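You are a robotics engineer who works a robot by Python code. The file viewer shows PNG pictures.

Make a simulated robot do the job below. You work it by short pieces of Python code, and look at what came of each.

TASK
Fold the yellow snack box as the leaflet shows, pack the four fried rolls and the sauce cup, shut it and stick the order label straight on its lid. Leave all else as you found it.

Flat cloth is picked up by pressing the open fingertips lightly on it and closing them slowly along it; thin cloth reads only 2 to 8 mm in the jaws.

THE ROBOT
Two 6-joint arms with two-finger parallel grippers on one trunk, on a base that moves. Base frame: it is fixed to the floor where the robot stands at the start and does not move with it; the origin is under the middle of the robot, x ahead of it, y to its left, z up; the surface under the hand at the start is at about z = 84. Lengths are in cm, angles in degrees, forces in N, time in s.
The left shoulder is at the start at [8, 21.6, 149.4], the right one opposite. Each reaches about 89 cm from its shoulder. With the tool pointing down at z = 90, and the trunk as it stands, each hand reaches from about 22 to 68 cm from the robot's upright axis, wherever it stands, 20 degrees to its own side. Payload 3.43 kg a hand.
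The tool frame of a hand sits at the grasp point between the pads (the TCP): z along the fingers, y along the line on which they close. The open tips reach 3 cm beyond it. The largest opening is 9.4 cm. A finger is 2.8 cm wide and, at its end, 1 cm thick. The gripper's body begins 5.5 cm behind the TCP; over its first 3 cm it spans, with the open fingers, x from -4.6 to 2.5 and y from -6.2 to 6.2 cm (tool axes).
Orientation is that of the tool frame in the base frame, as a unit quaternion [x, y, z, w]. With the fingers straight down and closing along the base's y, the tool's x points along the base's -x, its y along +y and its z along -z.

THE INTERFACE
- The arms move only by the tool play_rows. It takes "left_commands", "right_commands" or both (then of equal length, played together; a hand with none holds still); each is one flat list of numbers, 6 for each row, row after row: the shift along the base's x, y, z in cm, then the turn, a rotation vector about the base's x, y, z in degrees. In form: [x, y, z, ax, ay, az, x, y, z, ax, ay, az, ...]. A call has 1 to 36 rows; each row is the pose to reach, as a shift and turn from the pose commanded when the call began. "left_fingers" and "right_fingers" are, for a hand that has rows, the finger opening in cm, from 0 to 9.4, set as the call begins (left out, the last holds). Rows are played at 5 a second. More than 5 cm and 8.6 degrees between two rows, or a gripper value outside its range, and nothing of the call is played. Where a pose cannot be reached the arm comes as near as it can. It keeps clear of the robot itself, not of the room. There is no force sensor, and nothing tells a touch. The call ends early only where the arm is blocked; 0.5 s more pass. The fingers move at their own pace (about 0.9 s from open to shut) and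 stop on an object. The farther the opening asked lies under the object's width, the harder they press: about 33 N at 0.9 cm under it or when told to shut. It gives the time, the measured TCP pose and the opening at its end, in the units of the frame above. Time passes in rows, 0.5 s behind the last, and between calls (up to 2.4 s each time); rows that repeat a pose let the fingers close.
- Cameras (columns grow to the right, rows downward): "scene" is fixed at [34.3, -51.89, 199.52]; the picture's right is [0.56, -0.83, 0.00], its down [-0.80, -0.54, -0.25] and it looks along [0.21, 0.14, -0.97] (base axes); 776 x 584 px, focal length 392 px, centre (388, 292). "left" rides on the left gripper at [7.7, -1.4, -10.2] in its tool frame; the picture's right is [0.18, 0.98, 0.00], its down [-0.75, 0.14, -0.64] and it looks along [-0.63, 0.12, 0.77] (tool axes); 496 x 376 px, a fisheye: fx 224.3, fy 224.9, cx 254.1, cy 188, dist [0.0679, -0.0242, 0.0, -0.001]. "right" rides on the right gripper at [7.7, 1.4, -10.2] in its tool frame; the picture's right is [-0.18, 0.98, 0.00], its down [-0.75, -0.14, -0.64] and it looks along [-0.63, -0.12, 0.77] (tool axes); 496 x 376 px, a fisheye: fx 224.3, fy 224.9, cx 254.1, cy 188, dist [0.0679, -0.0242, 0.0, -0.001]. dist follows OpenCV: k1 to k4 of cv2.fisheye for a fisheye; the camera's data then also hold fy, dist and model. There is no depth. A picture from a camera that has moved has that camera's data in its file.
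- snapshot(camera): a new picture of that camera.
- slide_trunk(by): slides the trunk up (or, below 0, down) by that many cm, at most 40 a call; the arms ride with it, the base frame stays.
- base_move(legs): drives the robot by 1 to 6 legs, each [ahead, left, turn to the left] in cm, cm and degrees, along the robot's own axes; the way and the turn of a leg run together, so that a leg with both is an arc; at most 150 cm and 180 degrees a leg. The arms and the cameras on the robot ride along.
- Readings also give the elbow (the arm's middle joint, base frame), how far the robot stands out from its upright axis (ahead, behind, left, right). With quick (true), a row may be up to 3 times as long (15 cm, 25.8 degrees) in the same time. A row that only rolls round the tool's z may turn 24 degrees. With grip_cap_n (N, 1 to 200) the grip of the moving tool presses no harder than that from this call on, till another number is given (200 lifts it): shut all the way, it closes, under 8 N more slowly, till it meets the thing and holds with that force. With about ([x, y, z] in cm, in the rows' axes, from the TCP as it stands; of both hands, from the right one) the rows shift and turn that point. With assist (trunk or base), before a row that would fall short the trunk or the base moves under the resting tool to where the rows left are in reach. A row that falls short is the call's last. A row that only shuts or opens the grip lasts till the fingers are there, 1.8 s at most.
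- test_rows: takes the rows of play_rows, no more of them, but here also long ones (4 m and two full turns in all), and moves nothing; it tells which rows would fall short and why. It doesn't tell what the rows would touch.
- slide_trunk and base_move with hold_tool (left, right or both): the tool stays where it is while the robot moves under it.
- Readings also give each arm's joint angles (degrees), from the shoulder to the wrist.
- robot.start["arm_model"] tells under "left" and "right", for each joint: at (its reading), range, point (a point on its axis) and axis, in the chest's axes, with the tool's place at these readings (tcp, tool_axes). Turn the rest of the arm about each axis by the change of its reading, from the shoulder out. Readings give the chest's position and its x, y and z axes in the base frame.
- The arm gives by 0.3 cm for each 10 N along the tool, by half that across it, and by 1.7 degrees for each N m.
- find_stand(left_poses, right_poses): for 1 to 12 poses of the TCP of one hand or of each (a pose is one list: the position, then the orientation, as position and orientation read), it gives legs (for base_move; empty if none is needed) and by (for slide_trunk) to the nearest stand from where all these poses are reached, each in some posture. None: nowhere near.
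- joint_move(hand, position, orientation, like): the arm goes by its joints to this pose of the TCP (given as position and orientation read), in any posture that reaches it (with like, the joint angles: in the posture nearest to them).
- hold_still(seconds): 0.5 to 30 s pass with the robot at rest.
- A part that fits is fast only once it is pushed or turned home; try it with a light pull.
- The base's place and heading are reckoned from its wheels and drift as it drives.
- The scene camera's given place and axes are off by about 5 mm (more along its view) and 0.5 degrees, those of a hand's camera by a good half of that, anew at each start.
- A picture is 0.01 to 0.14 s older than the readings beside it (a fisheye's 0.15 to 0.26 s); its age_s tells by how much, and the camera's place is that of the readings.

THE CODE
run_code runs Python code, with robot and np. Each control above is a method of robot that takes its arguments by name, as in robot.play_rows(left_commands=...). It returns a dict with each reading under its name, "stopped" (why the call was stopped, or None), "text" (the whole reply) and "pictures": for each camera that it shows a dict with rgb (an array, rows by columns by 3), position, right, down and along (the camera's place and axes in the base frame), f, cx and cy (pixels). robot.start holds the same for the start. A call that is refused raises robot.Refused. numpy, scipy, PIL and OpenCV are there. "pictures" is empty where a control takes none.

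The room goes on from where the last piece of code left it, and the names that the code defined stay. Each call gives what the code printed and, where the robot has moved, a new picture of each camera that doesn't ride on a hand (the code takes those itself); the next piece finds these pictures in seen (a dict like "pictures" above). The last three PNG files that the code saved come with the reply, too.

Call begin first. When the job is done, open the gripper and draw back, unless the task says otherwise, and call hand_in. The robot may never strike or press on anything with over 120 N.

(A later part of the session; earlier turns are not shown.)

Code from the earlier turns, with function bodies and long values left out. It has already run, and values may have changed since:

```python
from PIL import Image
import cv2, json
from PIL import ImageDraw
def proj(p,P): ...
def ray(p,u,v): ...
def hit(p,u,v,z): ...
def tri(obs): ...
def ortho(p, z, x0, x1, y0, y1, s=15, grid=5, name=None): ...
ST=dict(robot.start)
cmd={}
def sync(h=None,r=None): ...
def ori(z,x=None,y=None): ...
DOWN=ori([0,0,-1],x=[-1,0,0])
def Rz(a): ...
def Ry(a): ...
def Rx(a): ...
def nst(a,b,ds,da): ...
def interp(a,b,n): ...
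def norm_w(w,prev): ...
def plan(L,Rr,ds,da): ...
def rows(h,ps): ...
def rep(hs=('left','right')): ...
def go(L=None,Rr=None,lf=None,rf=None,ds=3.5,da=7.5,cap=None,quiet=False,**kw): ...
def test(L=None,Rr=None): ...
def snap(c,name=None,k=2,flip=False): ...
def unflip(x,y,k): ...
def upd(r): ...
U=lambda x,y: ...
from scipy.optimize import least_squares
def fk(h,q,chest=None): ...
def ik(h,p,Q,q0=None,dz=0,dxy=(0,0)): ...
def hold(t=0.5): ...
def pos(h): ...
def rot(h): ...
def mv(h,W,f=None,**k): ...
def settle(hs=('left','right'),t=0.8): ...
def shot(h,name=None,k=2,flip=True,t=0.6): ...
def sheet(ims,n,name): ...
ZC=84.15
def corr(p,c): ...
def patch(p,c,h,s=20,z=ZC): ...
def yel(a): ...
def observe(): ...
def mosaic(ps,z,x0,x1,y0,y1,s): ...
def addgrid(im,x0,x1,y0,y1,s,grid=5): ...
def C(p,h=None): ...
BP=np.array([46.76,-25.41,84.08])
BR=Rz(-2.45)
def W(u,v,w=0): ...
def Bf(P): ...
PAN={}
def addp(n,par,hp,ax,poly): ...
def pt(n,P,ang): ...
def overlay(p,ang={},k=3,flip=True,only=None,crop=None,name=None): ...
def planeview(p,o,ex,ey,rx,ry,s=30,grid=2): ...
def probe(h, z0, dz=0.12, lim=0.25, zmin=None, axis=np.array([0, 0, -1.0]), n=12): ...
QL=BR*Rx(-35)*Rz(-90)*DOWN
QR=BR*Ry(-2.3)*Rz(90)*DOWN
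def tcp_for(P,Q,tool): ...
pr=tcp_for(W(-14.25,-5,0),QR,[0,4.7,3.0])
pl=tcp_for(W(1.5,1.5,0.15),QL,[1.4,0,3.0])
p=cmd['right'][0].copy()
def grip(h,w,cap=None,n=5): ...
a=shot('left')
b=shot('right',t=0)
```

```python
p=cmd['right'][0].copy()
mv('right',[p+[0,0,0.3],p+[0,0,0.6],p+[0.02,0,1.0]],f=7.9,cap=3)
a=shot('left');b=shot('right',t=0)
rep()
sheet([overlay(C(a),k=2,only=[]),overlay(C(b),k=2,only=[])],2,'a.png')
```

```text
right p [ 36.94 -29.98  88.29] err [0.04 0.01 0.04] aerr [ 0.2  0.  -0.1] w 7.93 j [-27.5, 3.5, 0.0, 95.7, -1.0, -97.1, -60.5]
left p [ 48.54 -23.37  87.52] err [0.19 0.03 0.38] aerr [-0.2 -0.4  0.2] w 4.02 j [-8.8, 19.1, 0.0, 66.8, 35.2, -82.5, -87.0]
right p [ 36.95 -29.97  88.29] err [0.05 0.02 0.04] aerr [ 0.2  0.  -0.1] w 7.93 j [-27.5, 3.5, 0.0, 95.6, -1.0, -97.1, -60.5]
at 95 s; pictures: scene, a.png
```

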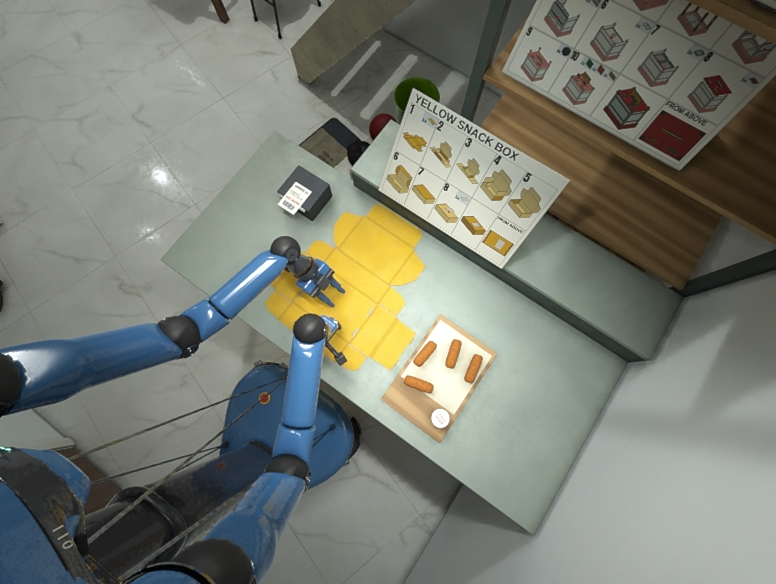

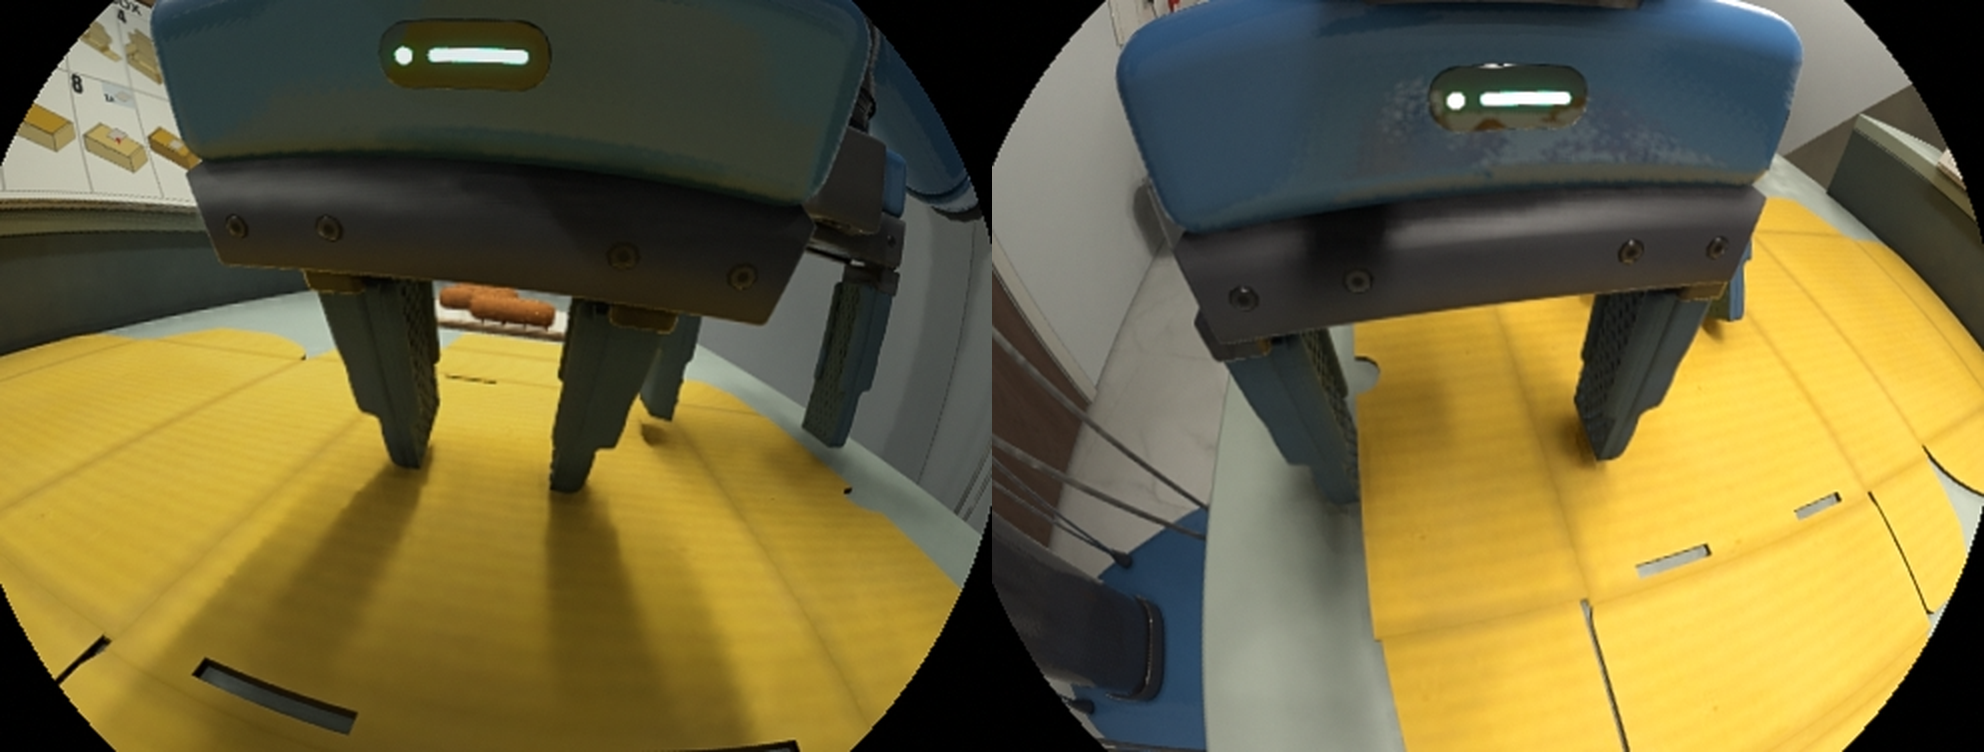

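```python
grip('right',9.4)
p0=pr+BR.apply([0.2,0,0]);p0[2]=87.2
mv('right',[p0+[0,0,0.3],p0])
grip('right',7.6,cap=3)
grip('right',7.6,n=3)
rep()
b=shot('right',t=0)
for dz in (0.2,0.4,0.7,1.1):
    mv('right',[p0+[0,0,dz]])
a=shot('left');b2=shot('right',t=0)
rep()
sheet([overlay(C(b),k=2,only=['F']),overlay(C(b2),k=2,only=['F']),overlay(C(a),k=2,only=[])],2,'a.png')
```

```text
right width 9.4 t 96.4 
right p [ 37.19 -30.01  87.2 ] err [ 0.11 -0.01  0.  ] aerr [ 0.1  0.1 -0.1] w 9.39 j [-27.2, 3.7, 0.0, 93.5, -0.9, -95.2, -60.7]
right width 7.79 t 99.6 
right width 7.79 t 100.3 
left p [ 48.54 -23.34  87.53] err [0.19 0.06 0.39] aerr [-0.2 -0.3  0. ] w 4.01 j [-8.8, 19.1, 0.0, 66.8, 35.1, -82.4, -87.1]
right p [ 37.05 -30.07  87.18] err [-0.03 -0.07 -0.02] aerr [-0.1  0.   0. ] w 7.79 j [-27.4, 3.5, 0.0, 93.7, -1.1, -95.3, -60.5]
right p [ 36.99 -30.01  87.31] err [-0.09 -0.01 -0.09] aerr [ 0.1  0.3 -0.1] w 7.52 j [-27.3, 3.6, 0.0, 93.9, -0.9, -95.8, -60.5]
right p [ 37.13 -29.98  87.55] err [ 0.05  0.02 -0.05] aerr [ 0.2 -0.1 -0.4] w 7.68 j [-27.3, 3.7, 0.0, 94.2, -1.0, -95.8, -60.3]
right p [ 37.29 -29.97  87.82] err [ 0.21  0.03 -0.08] aerr [ 0.2 -0.1 -0.5] w 7.68 j [-27.3, 3.7, 0.0, 94.7, -1.0, -96.2, -60.3]
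right p [ 37.17 -30.11  88.28] err [ 0.09 -0.11 -0.02] aerr [ 0.2 -0.1 -0.3] w 7.68 j [-27.4, 3.7, 0.0, 95.4, -1.0, -96.9, -60.3]
left p [ 48.55 -23.33  87.52] err [0.2  0.07 0.38] aerr [-0.2 -0.3  0. ] w 4.02 j [-8.8, 19.1, 0.0, 66.9, 35.1, -82.5, -87.0]
right p [ 37.18 -30.11  88.27] err [ 0.1  -0.11 -0.03] aerr [ 0.1 -0.1 -0.5] w 7.68 j [-27.4, 3.7, 0.0, 95.4, -1.0, -96.9, -60.3]
at 104 s; pictures: scene, a.png
```

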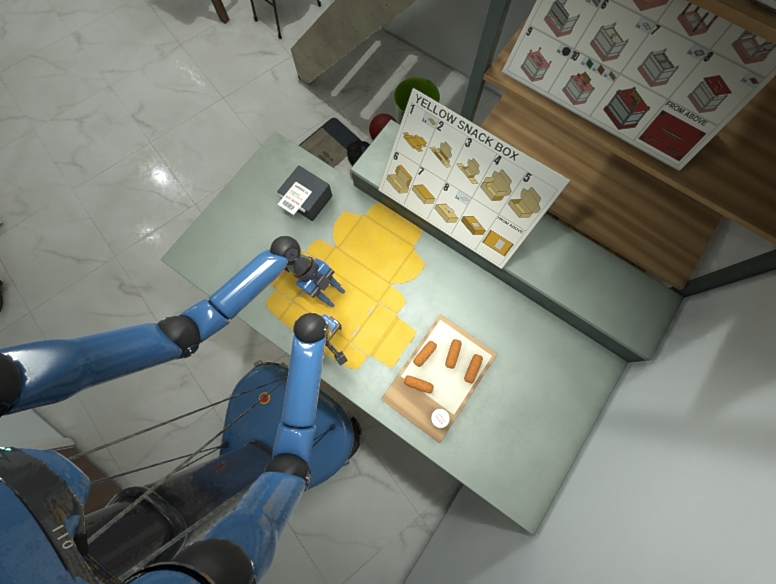

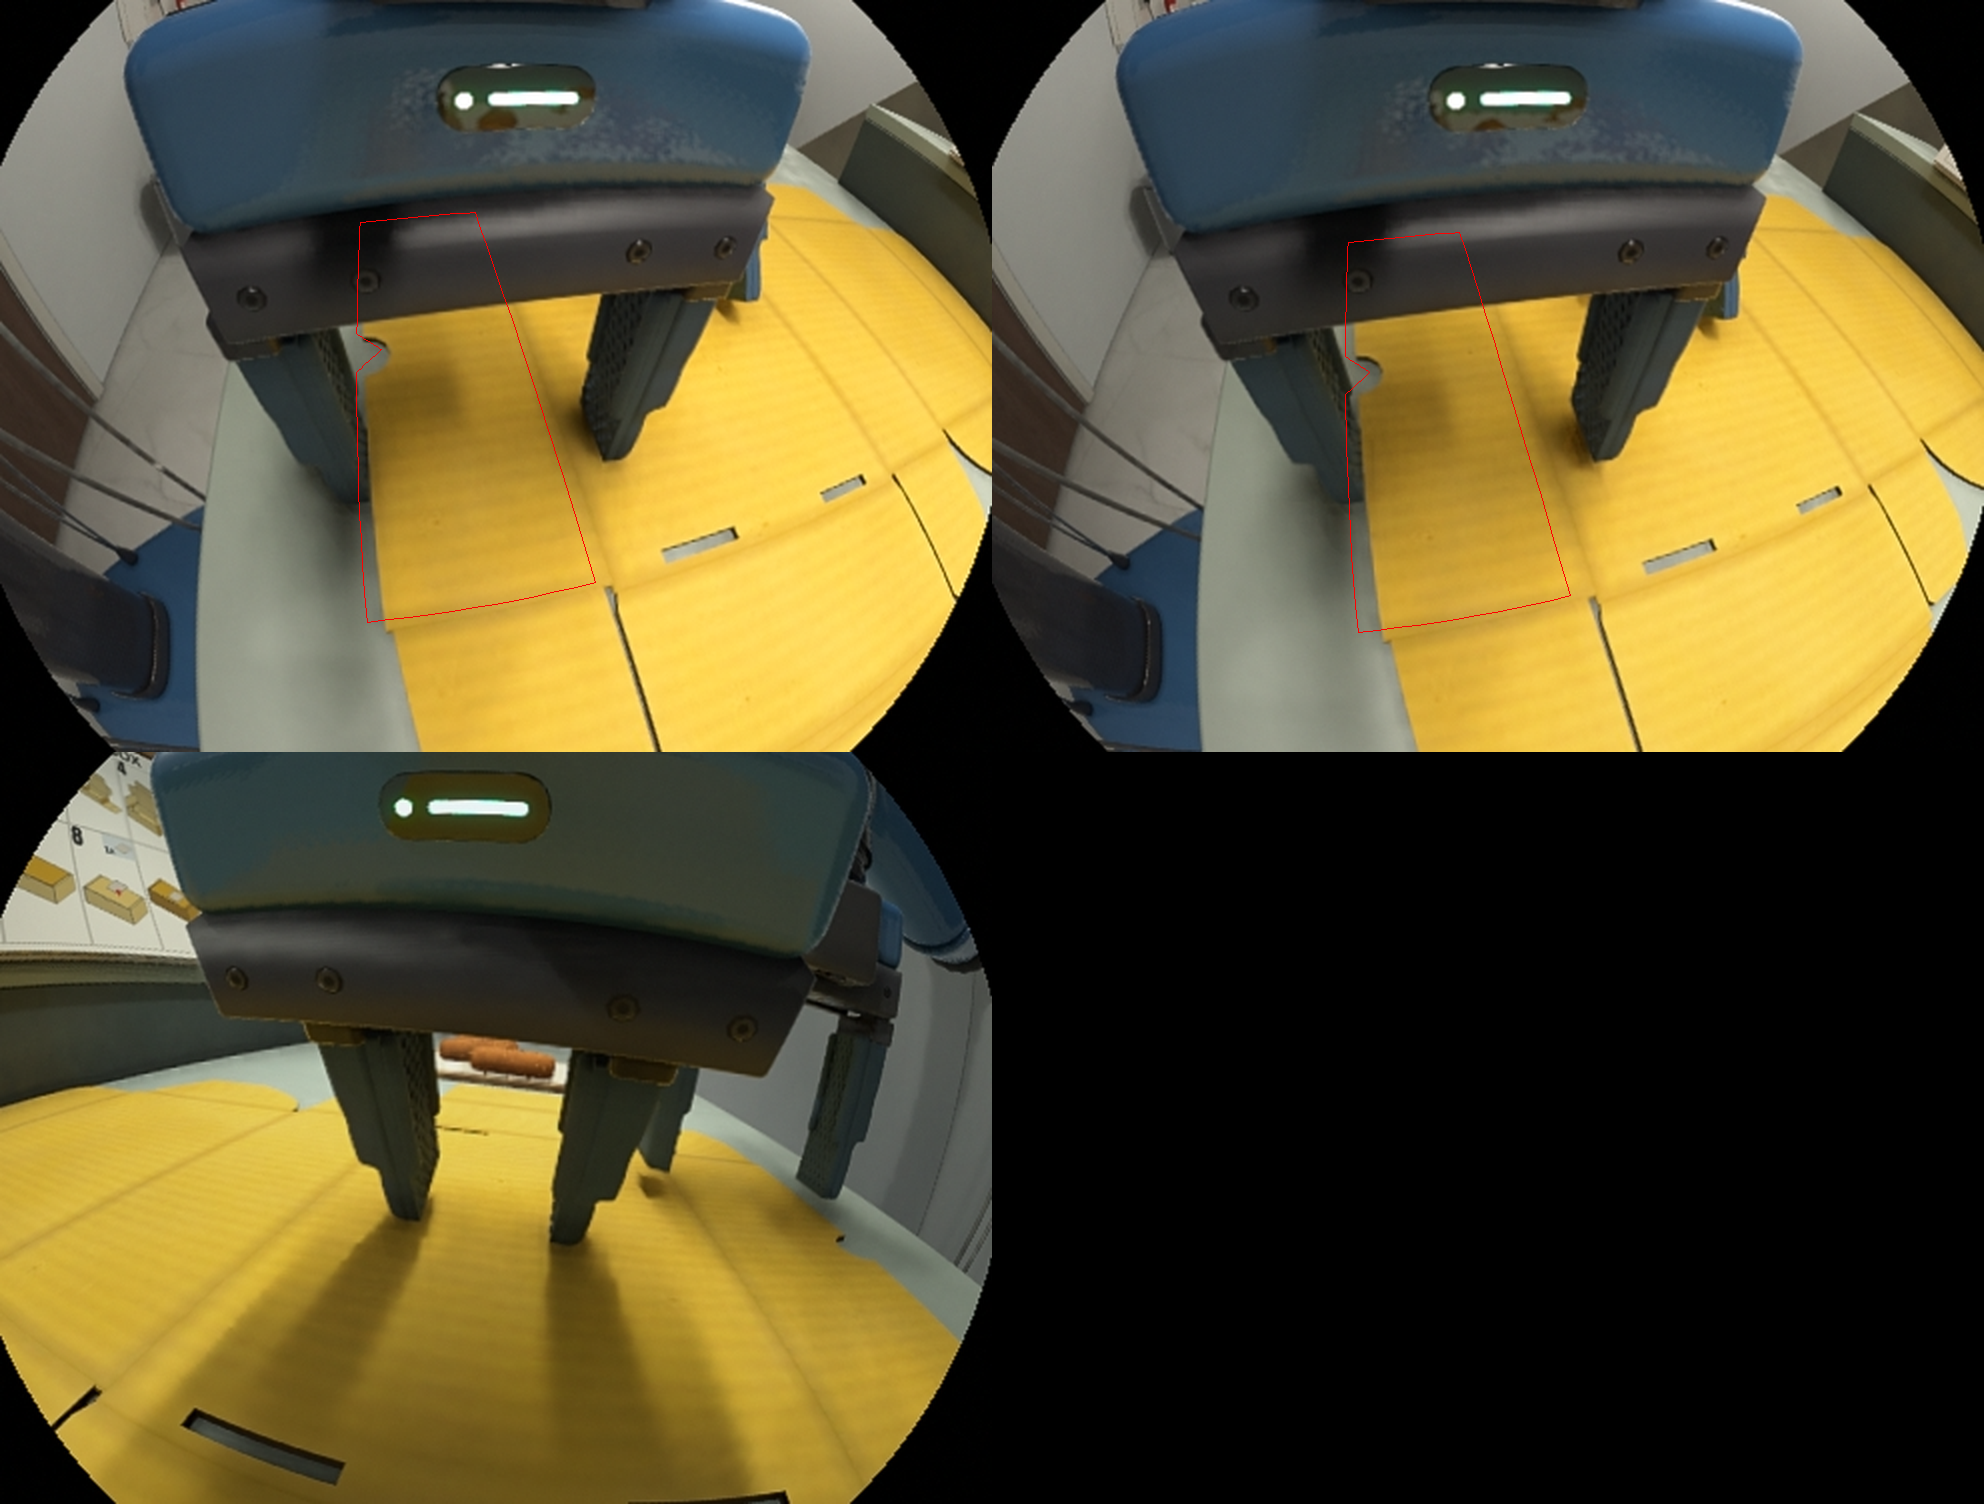

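```python
mv('right',[([38,-36,95],QR)],f=9.4,cap=200)
mv('left',[cmd['left'][0]+[-3.5,0,0]],ds=0.7)
b=shot('right')
ortho(C(b),ZC,20,80,-55,5,s=15,name='a.png')
```

```text
right p [ 37.87 -36.1   94.96] err [-0.13 -0.1  -0.04] aerr [ 0.3 -0.1 -0.4] w 9.37 j [-18.2, 2.8, 0.0, 108.5, -0.6, -109.0, -69.5]
left p [ 45.27 -23.41  87.49] err [ 0.42 -0.01  0.35] aerr [-0.2 -0.5  0.1] w 3.98 j [-9.6, 13.1, 0.0, 75.5, 34.9, -84.1, -84.9]
at 107 s; pictures: scene, a.png
```

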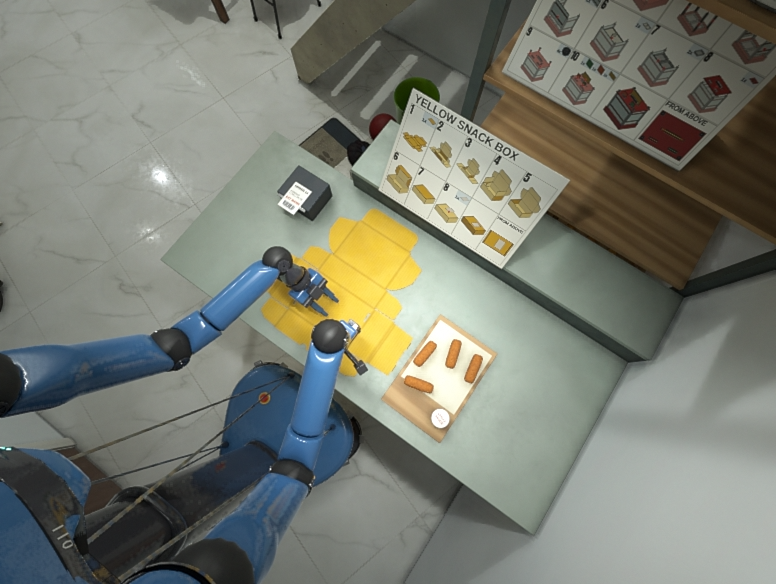

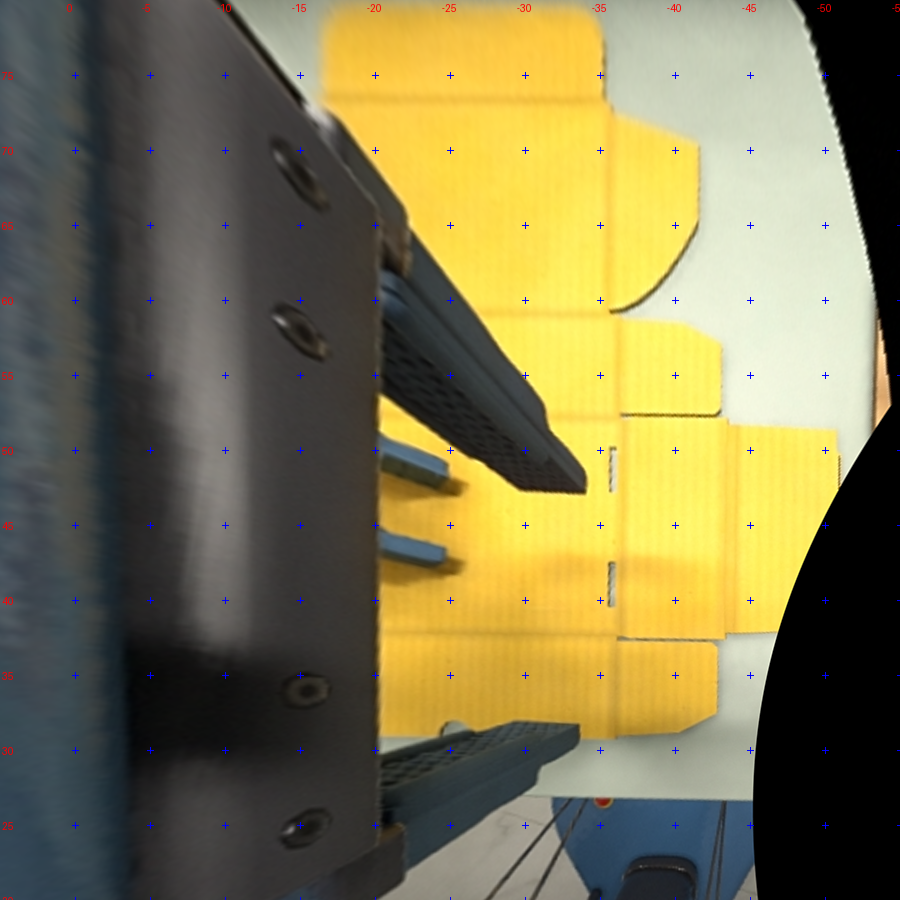

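```python
def flatmask(names,s=10):
    im=Image.new('L',(60*s,60*s),0);d=ImageDraw.Draw(im)
    for n in names: d.polygon([((v+30)*s-.5,(u+20)*s-.5) for u,v,_ in PAN[n][3]],fill=255)
    m=np.array(im)
    m=cv2.morphologyEx(m,cv2.MORPH_CLOSE,np.ones((5,5)))
    for su in(-3.8,3.8):
        for sv in(-10.24,10.24):
            m[int(round((su-1.5+20)*s)):int(round((su+1.5+20)*s)),int(round((sv-.25+30)*s)):int(round((sv+.25+30)*s))]=0
    return m/255.
from scipy.ndimage import map_coordinates
def fitflat(ps,names=None,verbose=True):
    global BP,BR
    names=names or list(PAN);m=flatmask(names);mall=flatmask(list(PAN))
    edge=cv2.morphologyEx(m,cv2.MORPH_GRADIENT,np.ones((15,15)))>0
    other=cv2.dilate(((mall-m)>0).astype(np.uint8),np.ones((9,9)))>0
    ii,jj=np.nonzero(edge&~other);ii=ii[::3];jj=jj[::3]
    L=np.stack([(ii+.5)/10-20,(jj+.5)/10-30,np.full(len(ii),0.1)],1)
    x=np.array([BP[0],BP[1],BR.as_euler('zyx',degrees=True)[0]])
    for sig in(6,2.5,1.2):
        T=cv2.GaussianBlur(m,(0,0),sig)[ii,jj];D=[]
        for p in ps:
            a=p['rgb'].astype(np.float32);Y=np.clip((yel(a)-0.12)/0.3,0,1)
            dark=cv2.dilate(cv2.erode(((a[...,0]<70)|(a[...,2]>a[...,0]*1.15)).astype(np.uint8),np.ones((4,4))),np.ones((12,12)))
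            P=np.array([x[0],x[1],BP[2]])+Rz(x[2]).apply(L);uv=proj(p,P)
            ok=map_coordinates(dark,[uv[:,1],uv[:,0]],order=0,cval=1)==0
            dist=np.linalg.norm(P-p['position'],axis=1);w=np.clip(p['f']/dist/10,0,1)*np.clip((p['position'][2]-84)/dist*1.3,0,1)
            D.append((p,cv2.GaussianBlur(Y,(0,0),max(.5,sig*p['f']/np.median(dist)/10*.8)),ok,w))
        def f(x):
            P=np.array([x[0],x[1],BP[2]])+Rz(x[2]).apply(L);o=[]
            for p,Y,ok,w in D:
                uv=proj(p,P[ok]);o.append((map_coordinates(Y,[uv[:,1],uv[:,0]],order=1)-T[ok])*w[ok])
            return np.concatenate(o)
        x=least_squares(f,x,loss='soft_l1',f_scale=0.2,diff_step=None,x_scale=[1,1,2]).x
    BP=np.array([x[0],x[1],BP[2]]);BR=Rz(x[2])
    if verbose: print('blank',np.round(x,2))
BP=np.array([45.03,-25.56,84.11]);BR=Rz(-0.75);ZC=84.2
fitflat([C(b)])
mv('left',[cmd['left'][0]+[0,0,3]],f=9.4)
go(L=[(W(3,0,5),BR*DOWN),(W(3,0,3.6),BR*DOWN)],Rr=[([34,-47,96],Rz(50)*DOWN)])
settle()
probe('left',0,dz=0.25,lim=0.4)
a0=shot('left');fitflat([C(a0)]);p0=pos('left')
mv('left',[cmd['left'][0]+[-3,0,0]],ds=0.5)
a1=shot('left');BP+=[-2.7,0,0];fitflat([C(a1)]);print(pos('left')-p0)
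sheet([overlay(C(a0),k=2),overlay(C(a1),k=2)],2,'a.png')
```

```text
blank [ 44.97 -25.58  -0.75]
left p [ 44.86 -23.49  90.07] err [ 0.01 -0.09 -0.07] aerr [-0.2 -0.   0.2] w 9.31 j [-9.8, 12.1, 0.0, 81.4, 34.8, -88.4, -81.6]
left p [ 47.95 -25.8   87.8 ] err [-0.02 -0.18  0.09] aerr [ 0.2 -0.1  0.1] w 9.31 j [-25.2, 24.3, 0.0, 66.2, -0.3, -90.4, 25.0]
right p [ 34.01 -47.06  96.  ] err [ 0.01 -0.06  0.  ] aerr [ 0.  -0.4  0.1] w 9.37 j [-0.7, -4.3, 0.0, 118.7, 0.1, -114.0, -49.5]
  cmd [ 47.93 -25.81  87.55] at [ 48.04 -25.63  87.57] lag 0.02
  cmd [ 47.93 -25.81  87.3 ] at [ 48.16 -25.57  87.27] lag -0.03
  cmd [ 47.93 -25.81  87.05] at [ 48.14 -25.57  87.26] lag 0.21
  cmd [ 47.93 -25.81  86.8 ] at [ 48.13 -25.57  87.25] lag 0.45
blank [ 45.14 -25.38  -0.62]
left p [ 45.17 -25.77  87.3 ] err [0.24 0.04 0.5 ] aerr [-0.2 -0.3  0.1] w 9.32 j [-26.7, 19.6, 0.0, 72.3, -0.2, -91.5, 26.5]
blank [ 43.41 -25.57  -0.73]
[-2.97 -0.21  0.04]
at 117 s; pictures: scene, a.png
```

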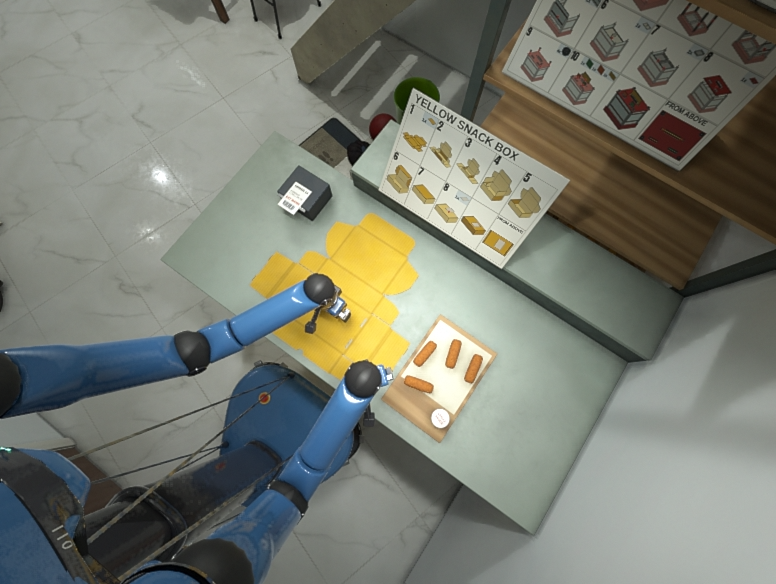

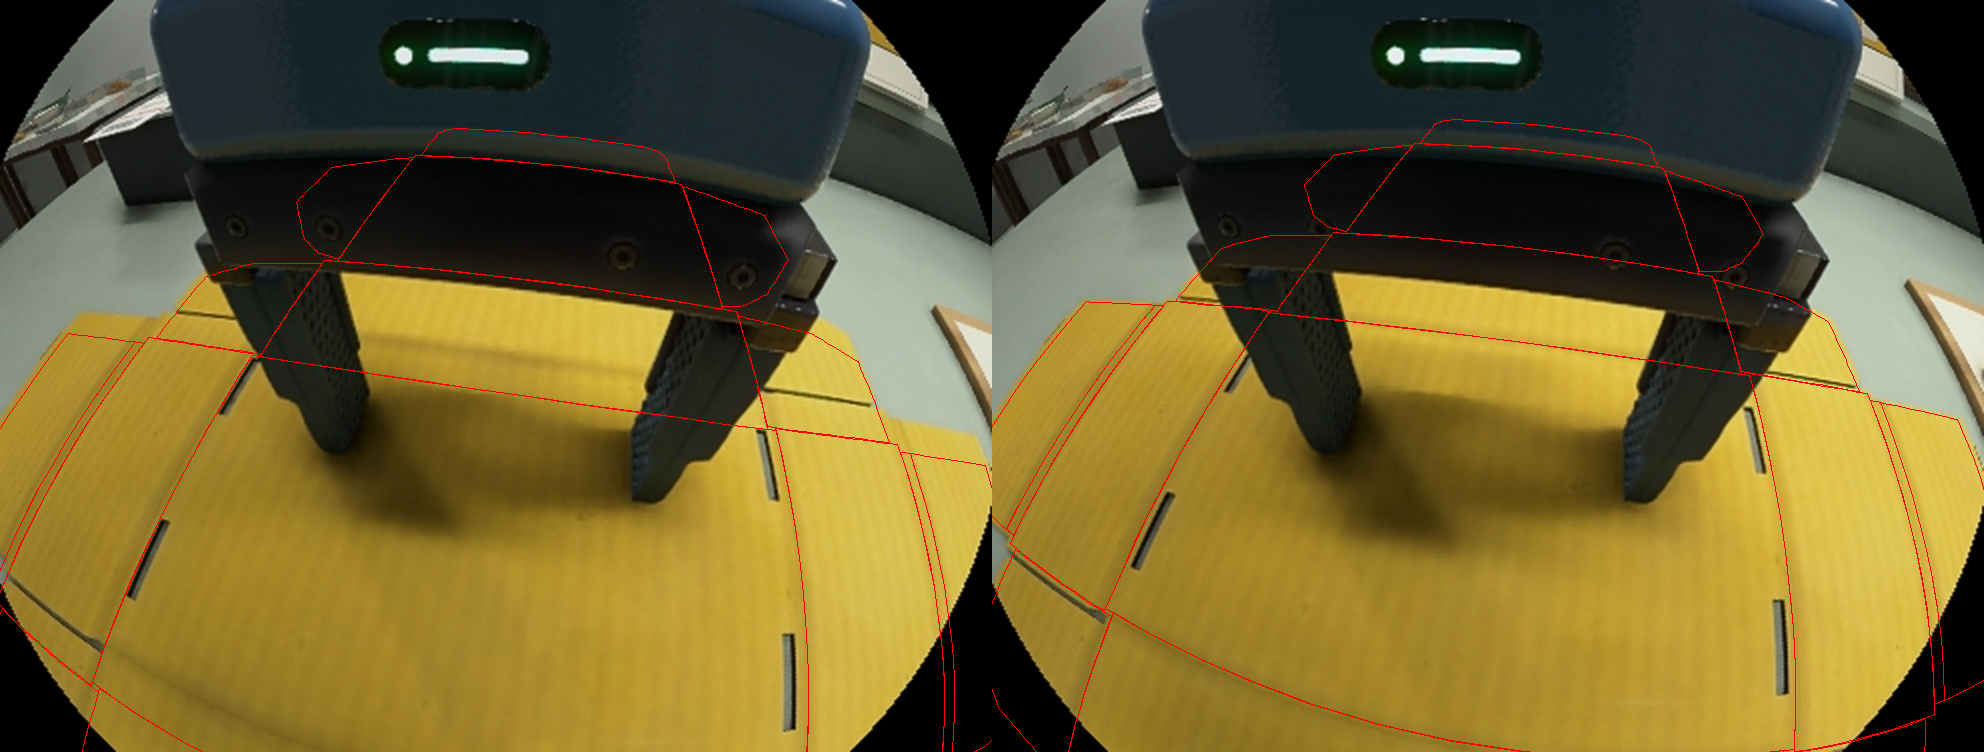

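```python
mv('left',[cmd['left'][0]+[0.2,0,-0.15]])
QR=BR*DOWN
pr=W(-13.95-1.4-0.25,-6,0);pr[2]=87.0
test(Rr=[(pr+[0,-3,6],QR),(pr,QR),(pr+[1.5,0,2],QR)])
mv('right',[(pr+[0,-3,6],QR),(pr+[0,0,0.5],QR)],f=0)
settle(['right'])
mv('right',[pr+[0,0,0.0]])
b0=shot('right')
mv('right',[pr+[0.25,0,0.0],pr+[0.5,0,0.0],pr+[0.75,0,0.1],pr+[0.95,0,0.35],pr+[1.1,0,0.7],pr+[1.3,0,1.2]])
b1=shot('right',t=0);a1=shot('left',t=0)
sheet([overlay(C(b0),k=2,only=['F']),overlay(C(b1),k=2,only=['F']),overlay(C(a1),k=2,only=['F'])],2,'a.png')
```

```text
left p [ 45.18 -25.78  87.29] err [0.05 0.03 0.64] aerr [-0.2 -0.2  0.1] w 9.32 j [-26.6, 19.7, 0.0, 72.1, -0.2, -91.5, 26.5]
every row is in reach
right p [ 27.59 -31.23  87.5 ] err [-0.15  0.14  0.  ] aerr [-0.  -0.1 -0.2] w 0.0 j [-32.8, -9.1, 0.0, 107.6, 0.0, -98.4, 33.4]
right p [ 27.61 -31.31  87.1 ] err [-0.13  0.06  0.1 ] aerr [0.  0.1 0. ] w 0.0 j [-32.4, -9.1, 0.0, 106.7, 0.1, -97.6, 32.9]
right p [ 29.01 -31.4   88.03] err [-0.03 -0.03 -0.17] aerr [0.  0.1 0. ] w 0.0 j [-31.0, -7.3, 0.0, 106.9, 0.1, -99.6, 31.5]
at 123 s; pictures: scene, a.png
```

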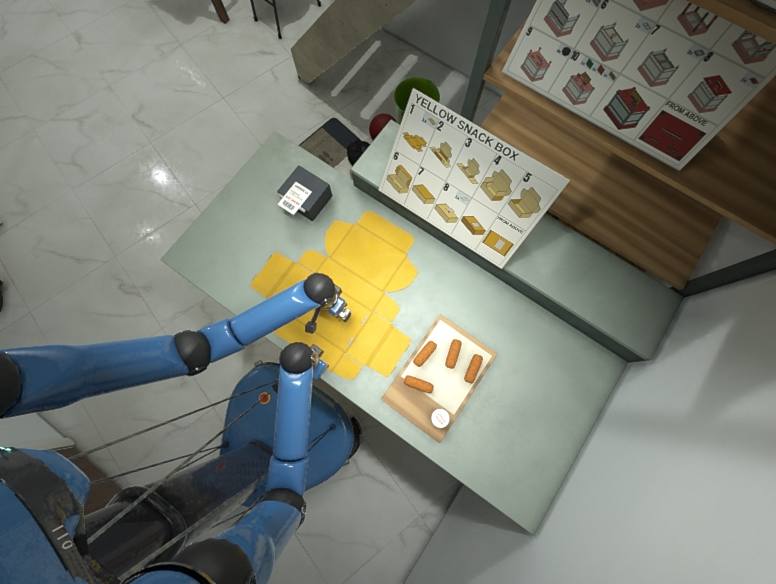

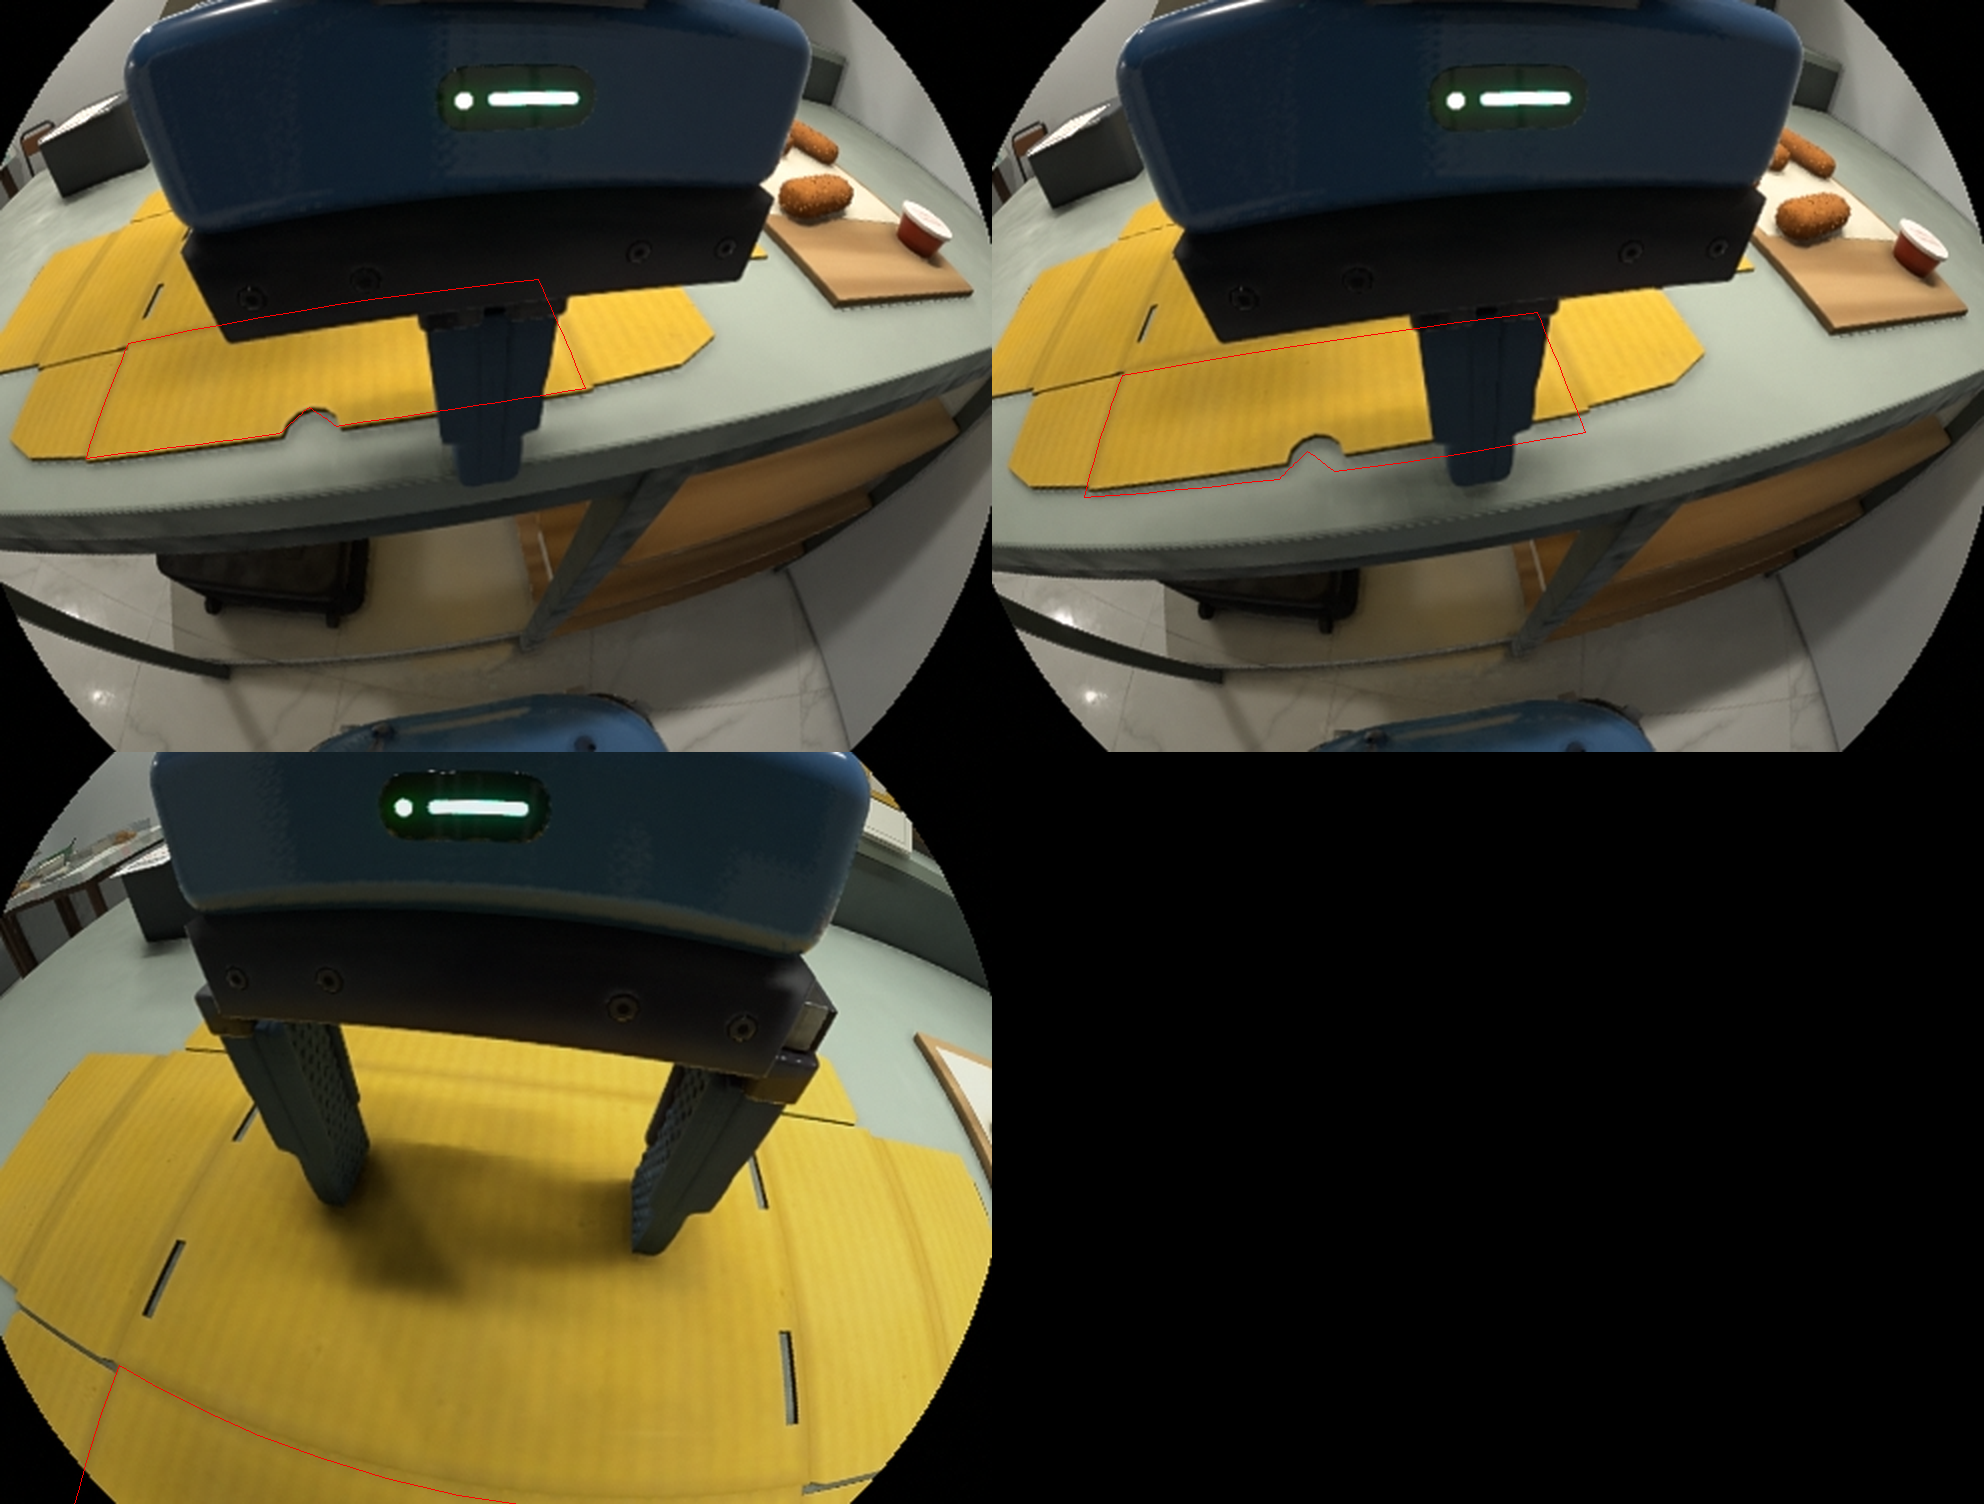

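```python
rest=[n for n in PAN if n not in('F','eFL','eFR')]
fitflat([C(a1)],rest)
fitflat([C(b1)],rest)
sheet([overlay(C(b1),{'F':a},k=4,crop=(100,100,496,260)) for a in (0,8)],1,'a.png')
```

```text
blank [ 43.84 -25.49   0.63]
blank [ 43.9  -25.6    1.02]
at 123 s; pictures: a.png
```

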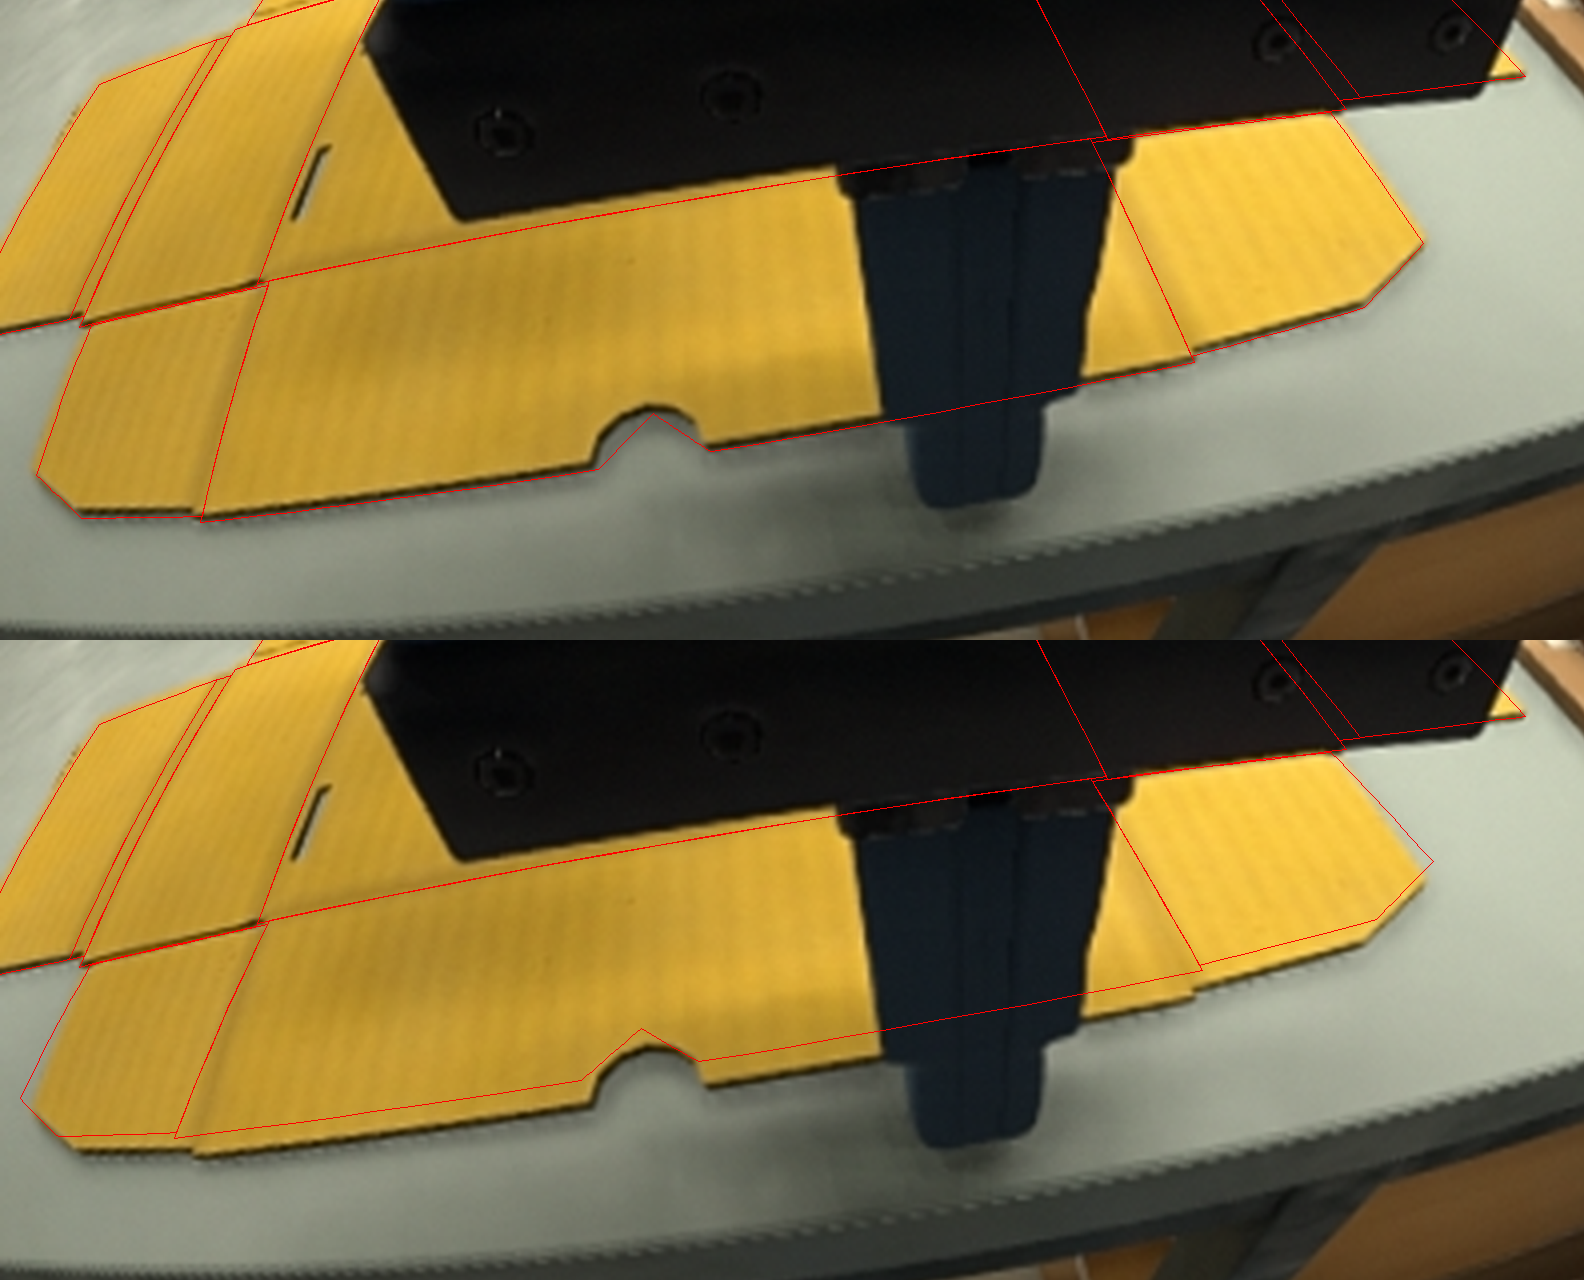

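```python
mv('right',[cmd['right'][0]+[-1,0,4],([32,-46,95],Rz(40)*DOWN)],f=9.4)
mv('left',[cmd['left'][0]+[0,0,1.5]])
mv('left',[(W(5,0,4.2),DOWN)]);settle()
mv('left',[W(5,0,2.65)])
for i in range(3):
    mv('left',[cmd['left'][0]+[-4,0,0]],ds=0.8)
    a1=shot('left',t=0.5);BP+=[-2.4,0,0];fitflat([C(a1)],rest)
b=shot('right',t=0)
sheet([overlay(C(a1),k=2),overlay(C(b),k=2)],2,'a.png')
```

```text
right p [ 32.26 -45.99  94.85] err [ 0.26  0.01 -0.15] aerr [ 0.1  0.1 -0. ] w 9.41 j [-2.5, -7.4, 0.0, 119.5, 0.1, -112.2, -37.7]
left p [ 45.   -25.53  88.14] err [-0.13  0.28 -0.01] aerr [-0.  -0.   0.1] w 9.39 j [-26.6, 19.2, 0.0, 74.4, -0.2, -93.7, 26.3]
left p [ 48.99 -25.26  88.18] err [ 0.09  0.25 -0.13] aerr [ 0.2 -0.1 -0.1] w 9.39 j [-24.3, 25.5, 0.0, 65.0, -0.2, -90.6, 24.6]
left p [ 49.15 -25.5   87.29] err [0.25 0.01 0.53] aerr [-0.3  0.   0.1] w 9.31 j [-24.5, 26.4, 0.0, 61.6, -0.1, -87.9, 24.7]
left p [ 45.33 -25.62  87.3 ] err [ 0.43 -0.11  0.54] aerr [-0.3 -0.3 -0.1] w 9.32 j [-26.5, 19.7, 0.0, 72.2, -0.2, -91.4, 26.7]
blank [ 41.63 -25.5    1.01]
left p [ 41.35 -25.65  87.26] err [ 0.45 -0.14  0.5 ] aerr [-0.2 -0.3 -0.1] w 9.33 j [-28.9, 13.6, 0.0, 80.9, -0.2, -94.1, 29.1]
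blank [ 39.   -25.64   1.05]
left p [ 37.38 -25.6   87.25] err [ 0.48 -0.09  0.49] aerr [-0.2 -0.3 -0.1] w 9.33 j [-31.6, 7.8, 0.0, 88.6, -0.3, -96.0, 31.8]
blank [ 36.37 -25.85   1.48]
at 134 s; pictures: scene, a.png
```

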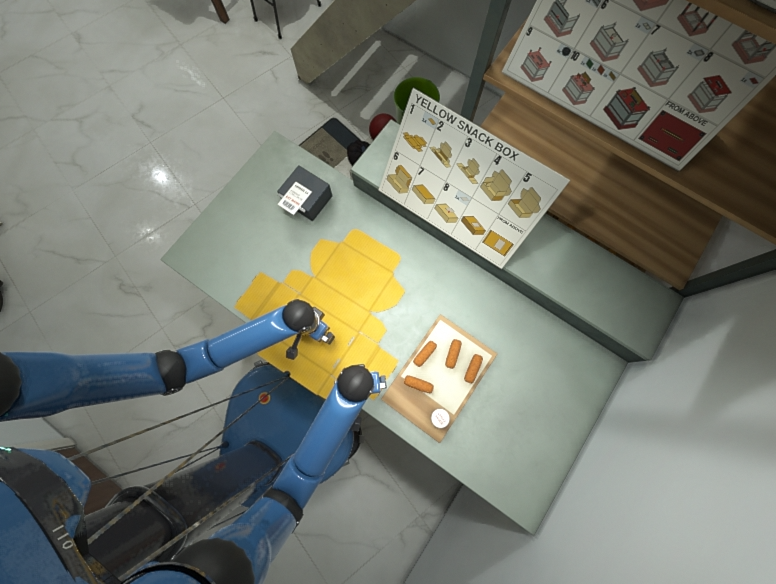

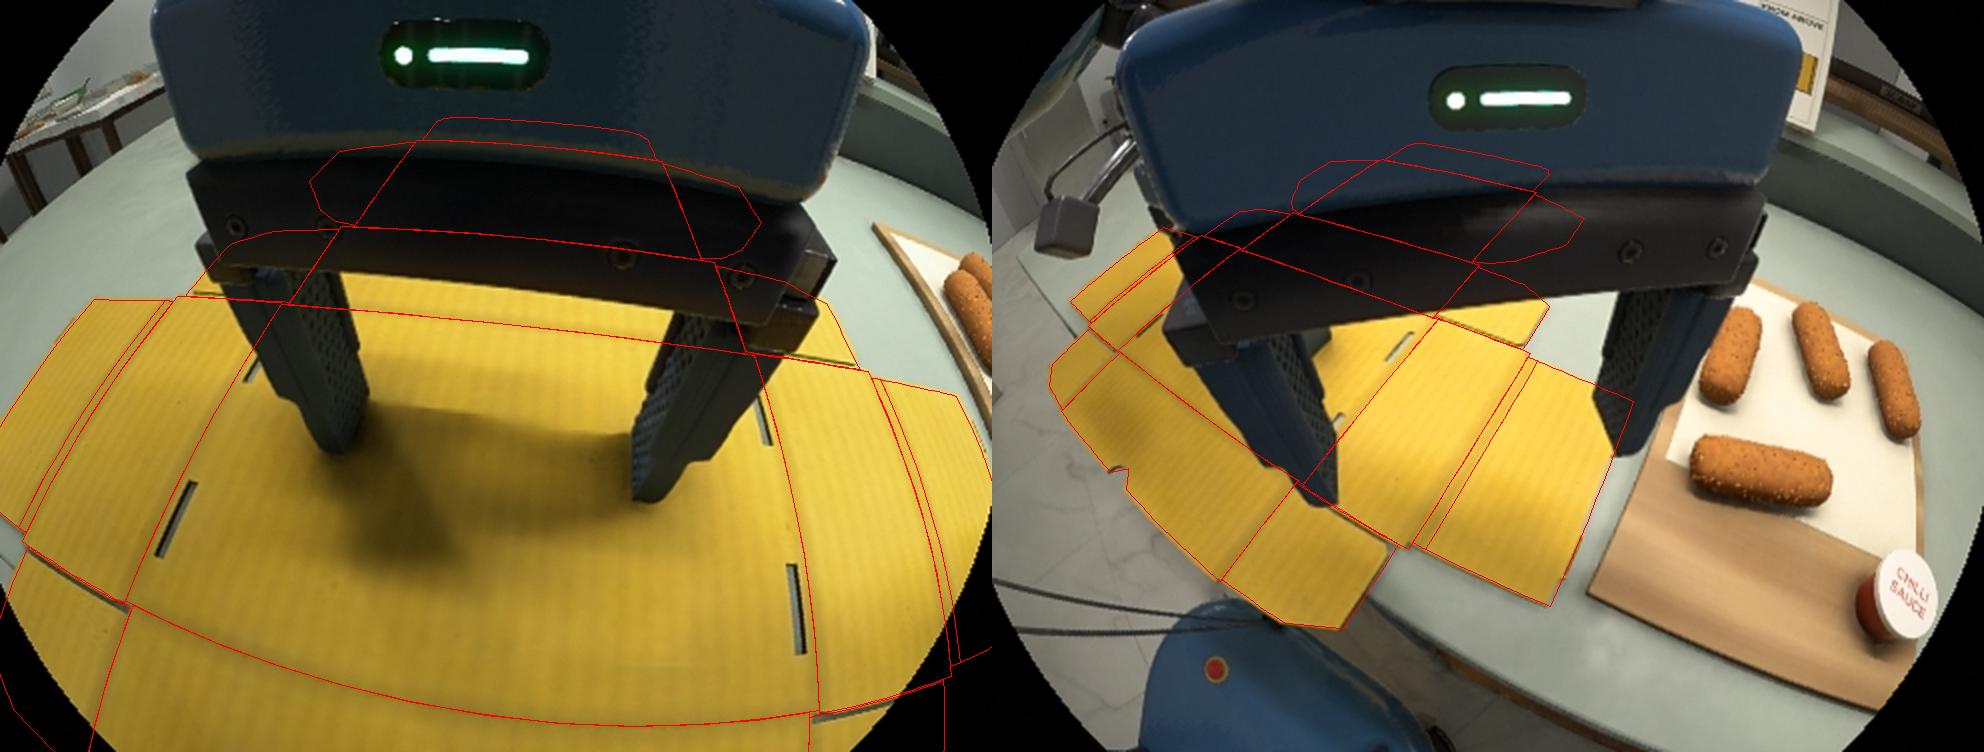

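```python
fitflat([C(a1),C(b)])
QR=BR*Ry(-40)*DOWN
TC=np.array([-1.4,0,3.0])
def tipR(u,w,v=-3.2): return (tcp_for(W(u,v,w),QR,TC),QR)
pathF=[(-16.5,4),(-16.5,-3.6),(-11.6,-3.6),(-11.6,-1),(-11.6,2),(-11.4,3.6),(-10,4.5),(-7.15,4.5),(-4.2,4.5)]
QL=BR*Rz(179)*DOWN
test(L=[cmd['left'][0]+[0,0,2.5],(W(0.5,0,5.5),BR*Rz(90)*DOWN),(W(0.5,0,5.5),QL),(W(0.5,0,3),QL)]+[None]*9,Rr=[None]*4+[tipR(*p) for p in pathF])
for p in pathF: print(p,ik('right',*tipR(*p)))
```

```text
blank [ 36.25 -25.77   1.44]
right hand would fall short: row 5, 6, 7, 8, 9, 10, 11 (row 5: the arm would meet the robot's body; short by 5.1 cm and 12.0 degrees; another posture of the arm reaches the last pose; with assist the robot looks for a place from which the rows are in reach)
(-16.5, 4) (array([-86., -29.,   0., 117., -40., -85.,  87.]), 0.0)
(-16.5, -3.6) (array([-86., -26.,   0., 101., -41., -76.,  95.]), 0.0)
(-11.6, -3.6) (array([-71., -24.,   0., 100., -41., -66.,  83.]), 0.0)
(-11.6, -1) (array([-71., -25.,   0., 106., -40., -70.,  80.]), 0.0)
(-11.6, 2) (array([-71., -27.,   0., 112., -39., -73.,  76.]), 0.0)
(-11.4, 3.6) (array([-70., -27.,   0., 115., -38., -75.,  74.]), 0.0)
(-10, 4.5) (array([-67., -26.,   0., 117., -37., -74.,  70.]), 0.0)
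(-7.15, 4.5) (array([-59., -24.,   0., 115., -35., -71.,  63.]), 0.0)
(-4.2, 4.5) (array([-53., -21.,   0., 113., -33., -68.,  57.]), 0.0)
at 134 s; pictures: scene
```

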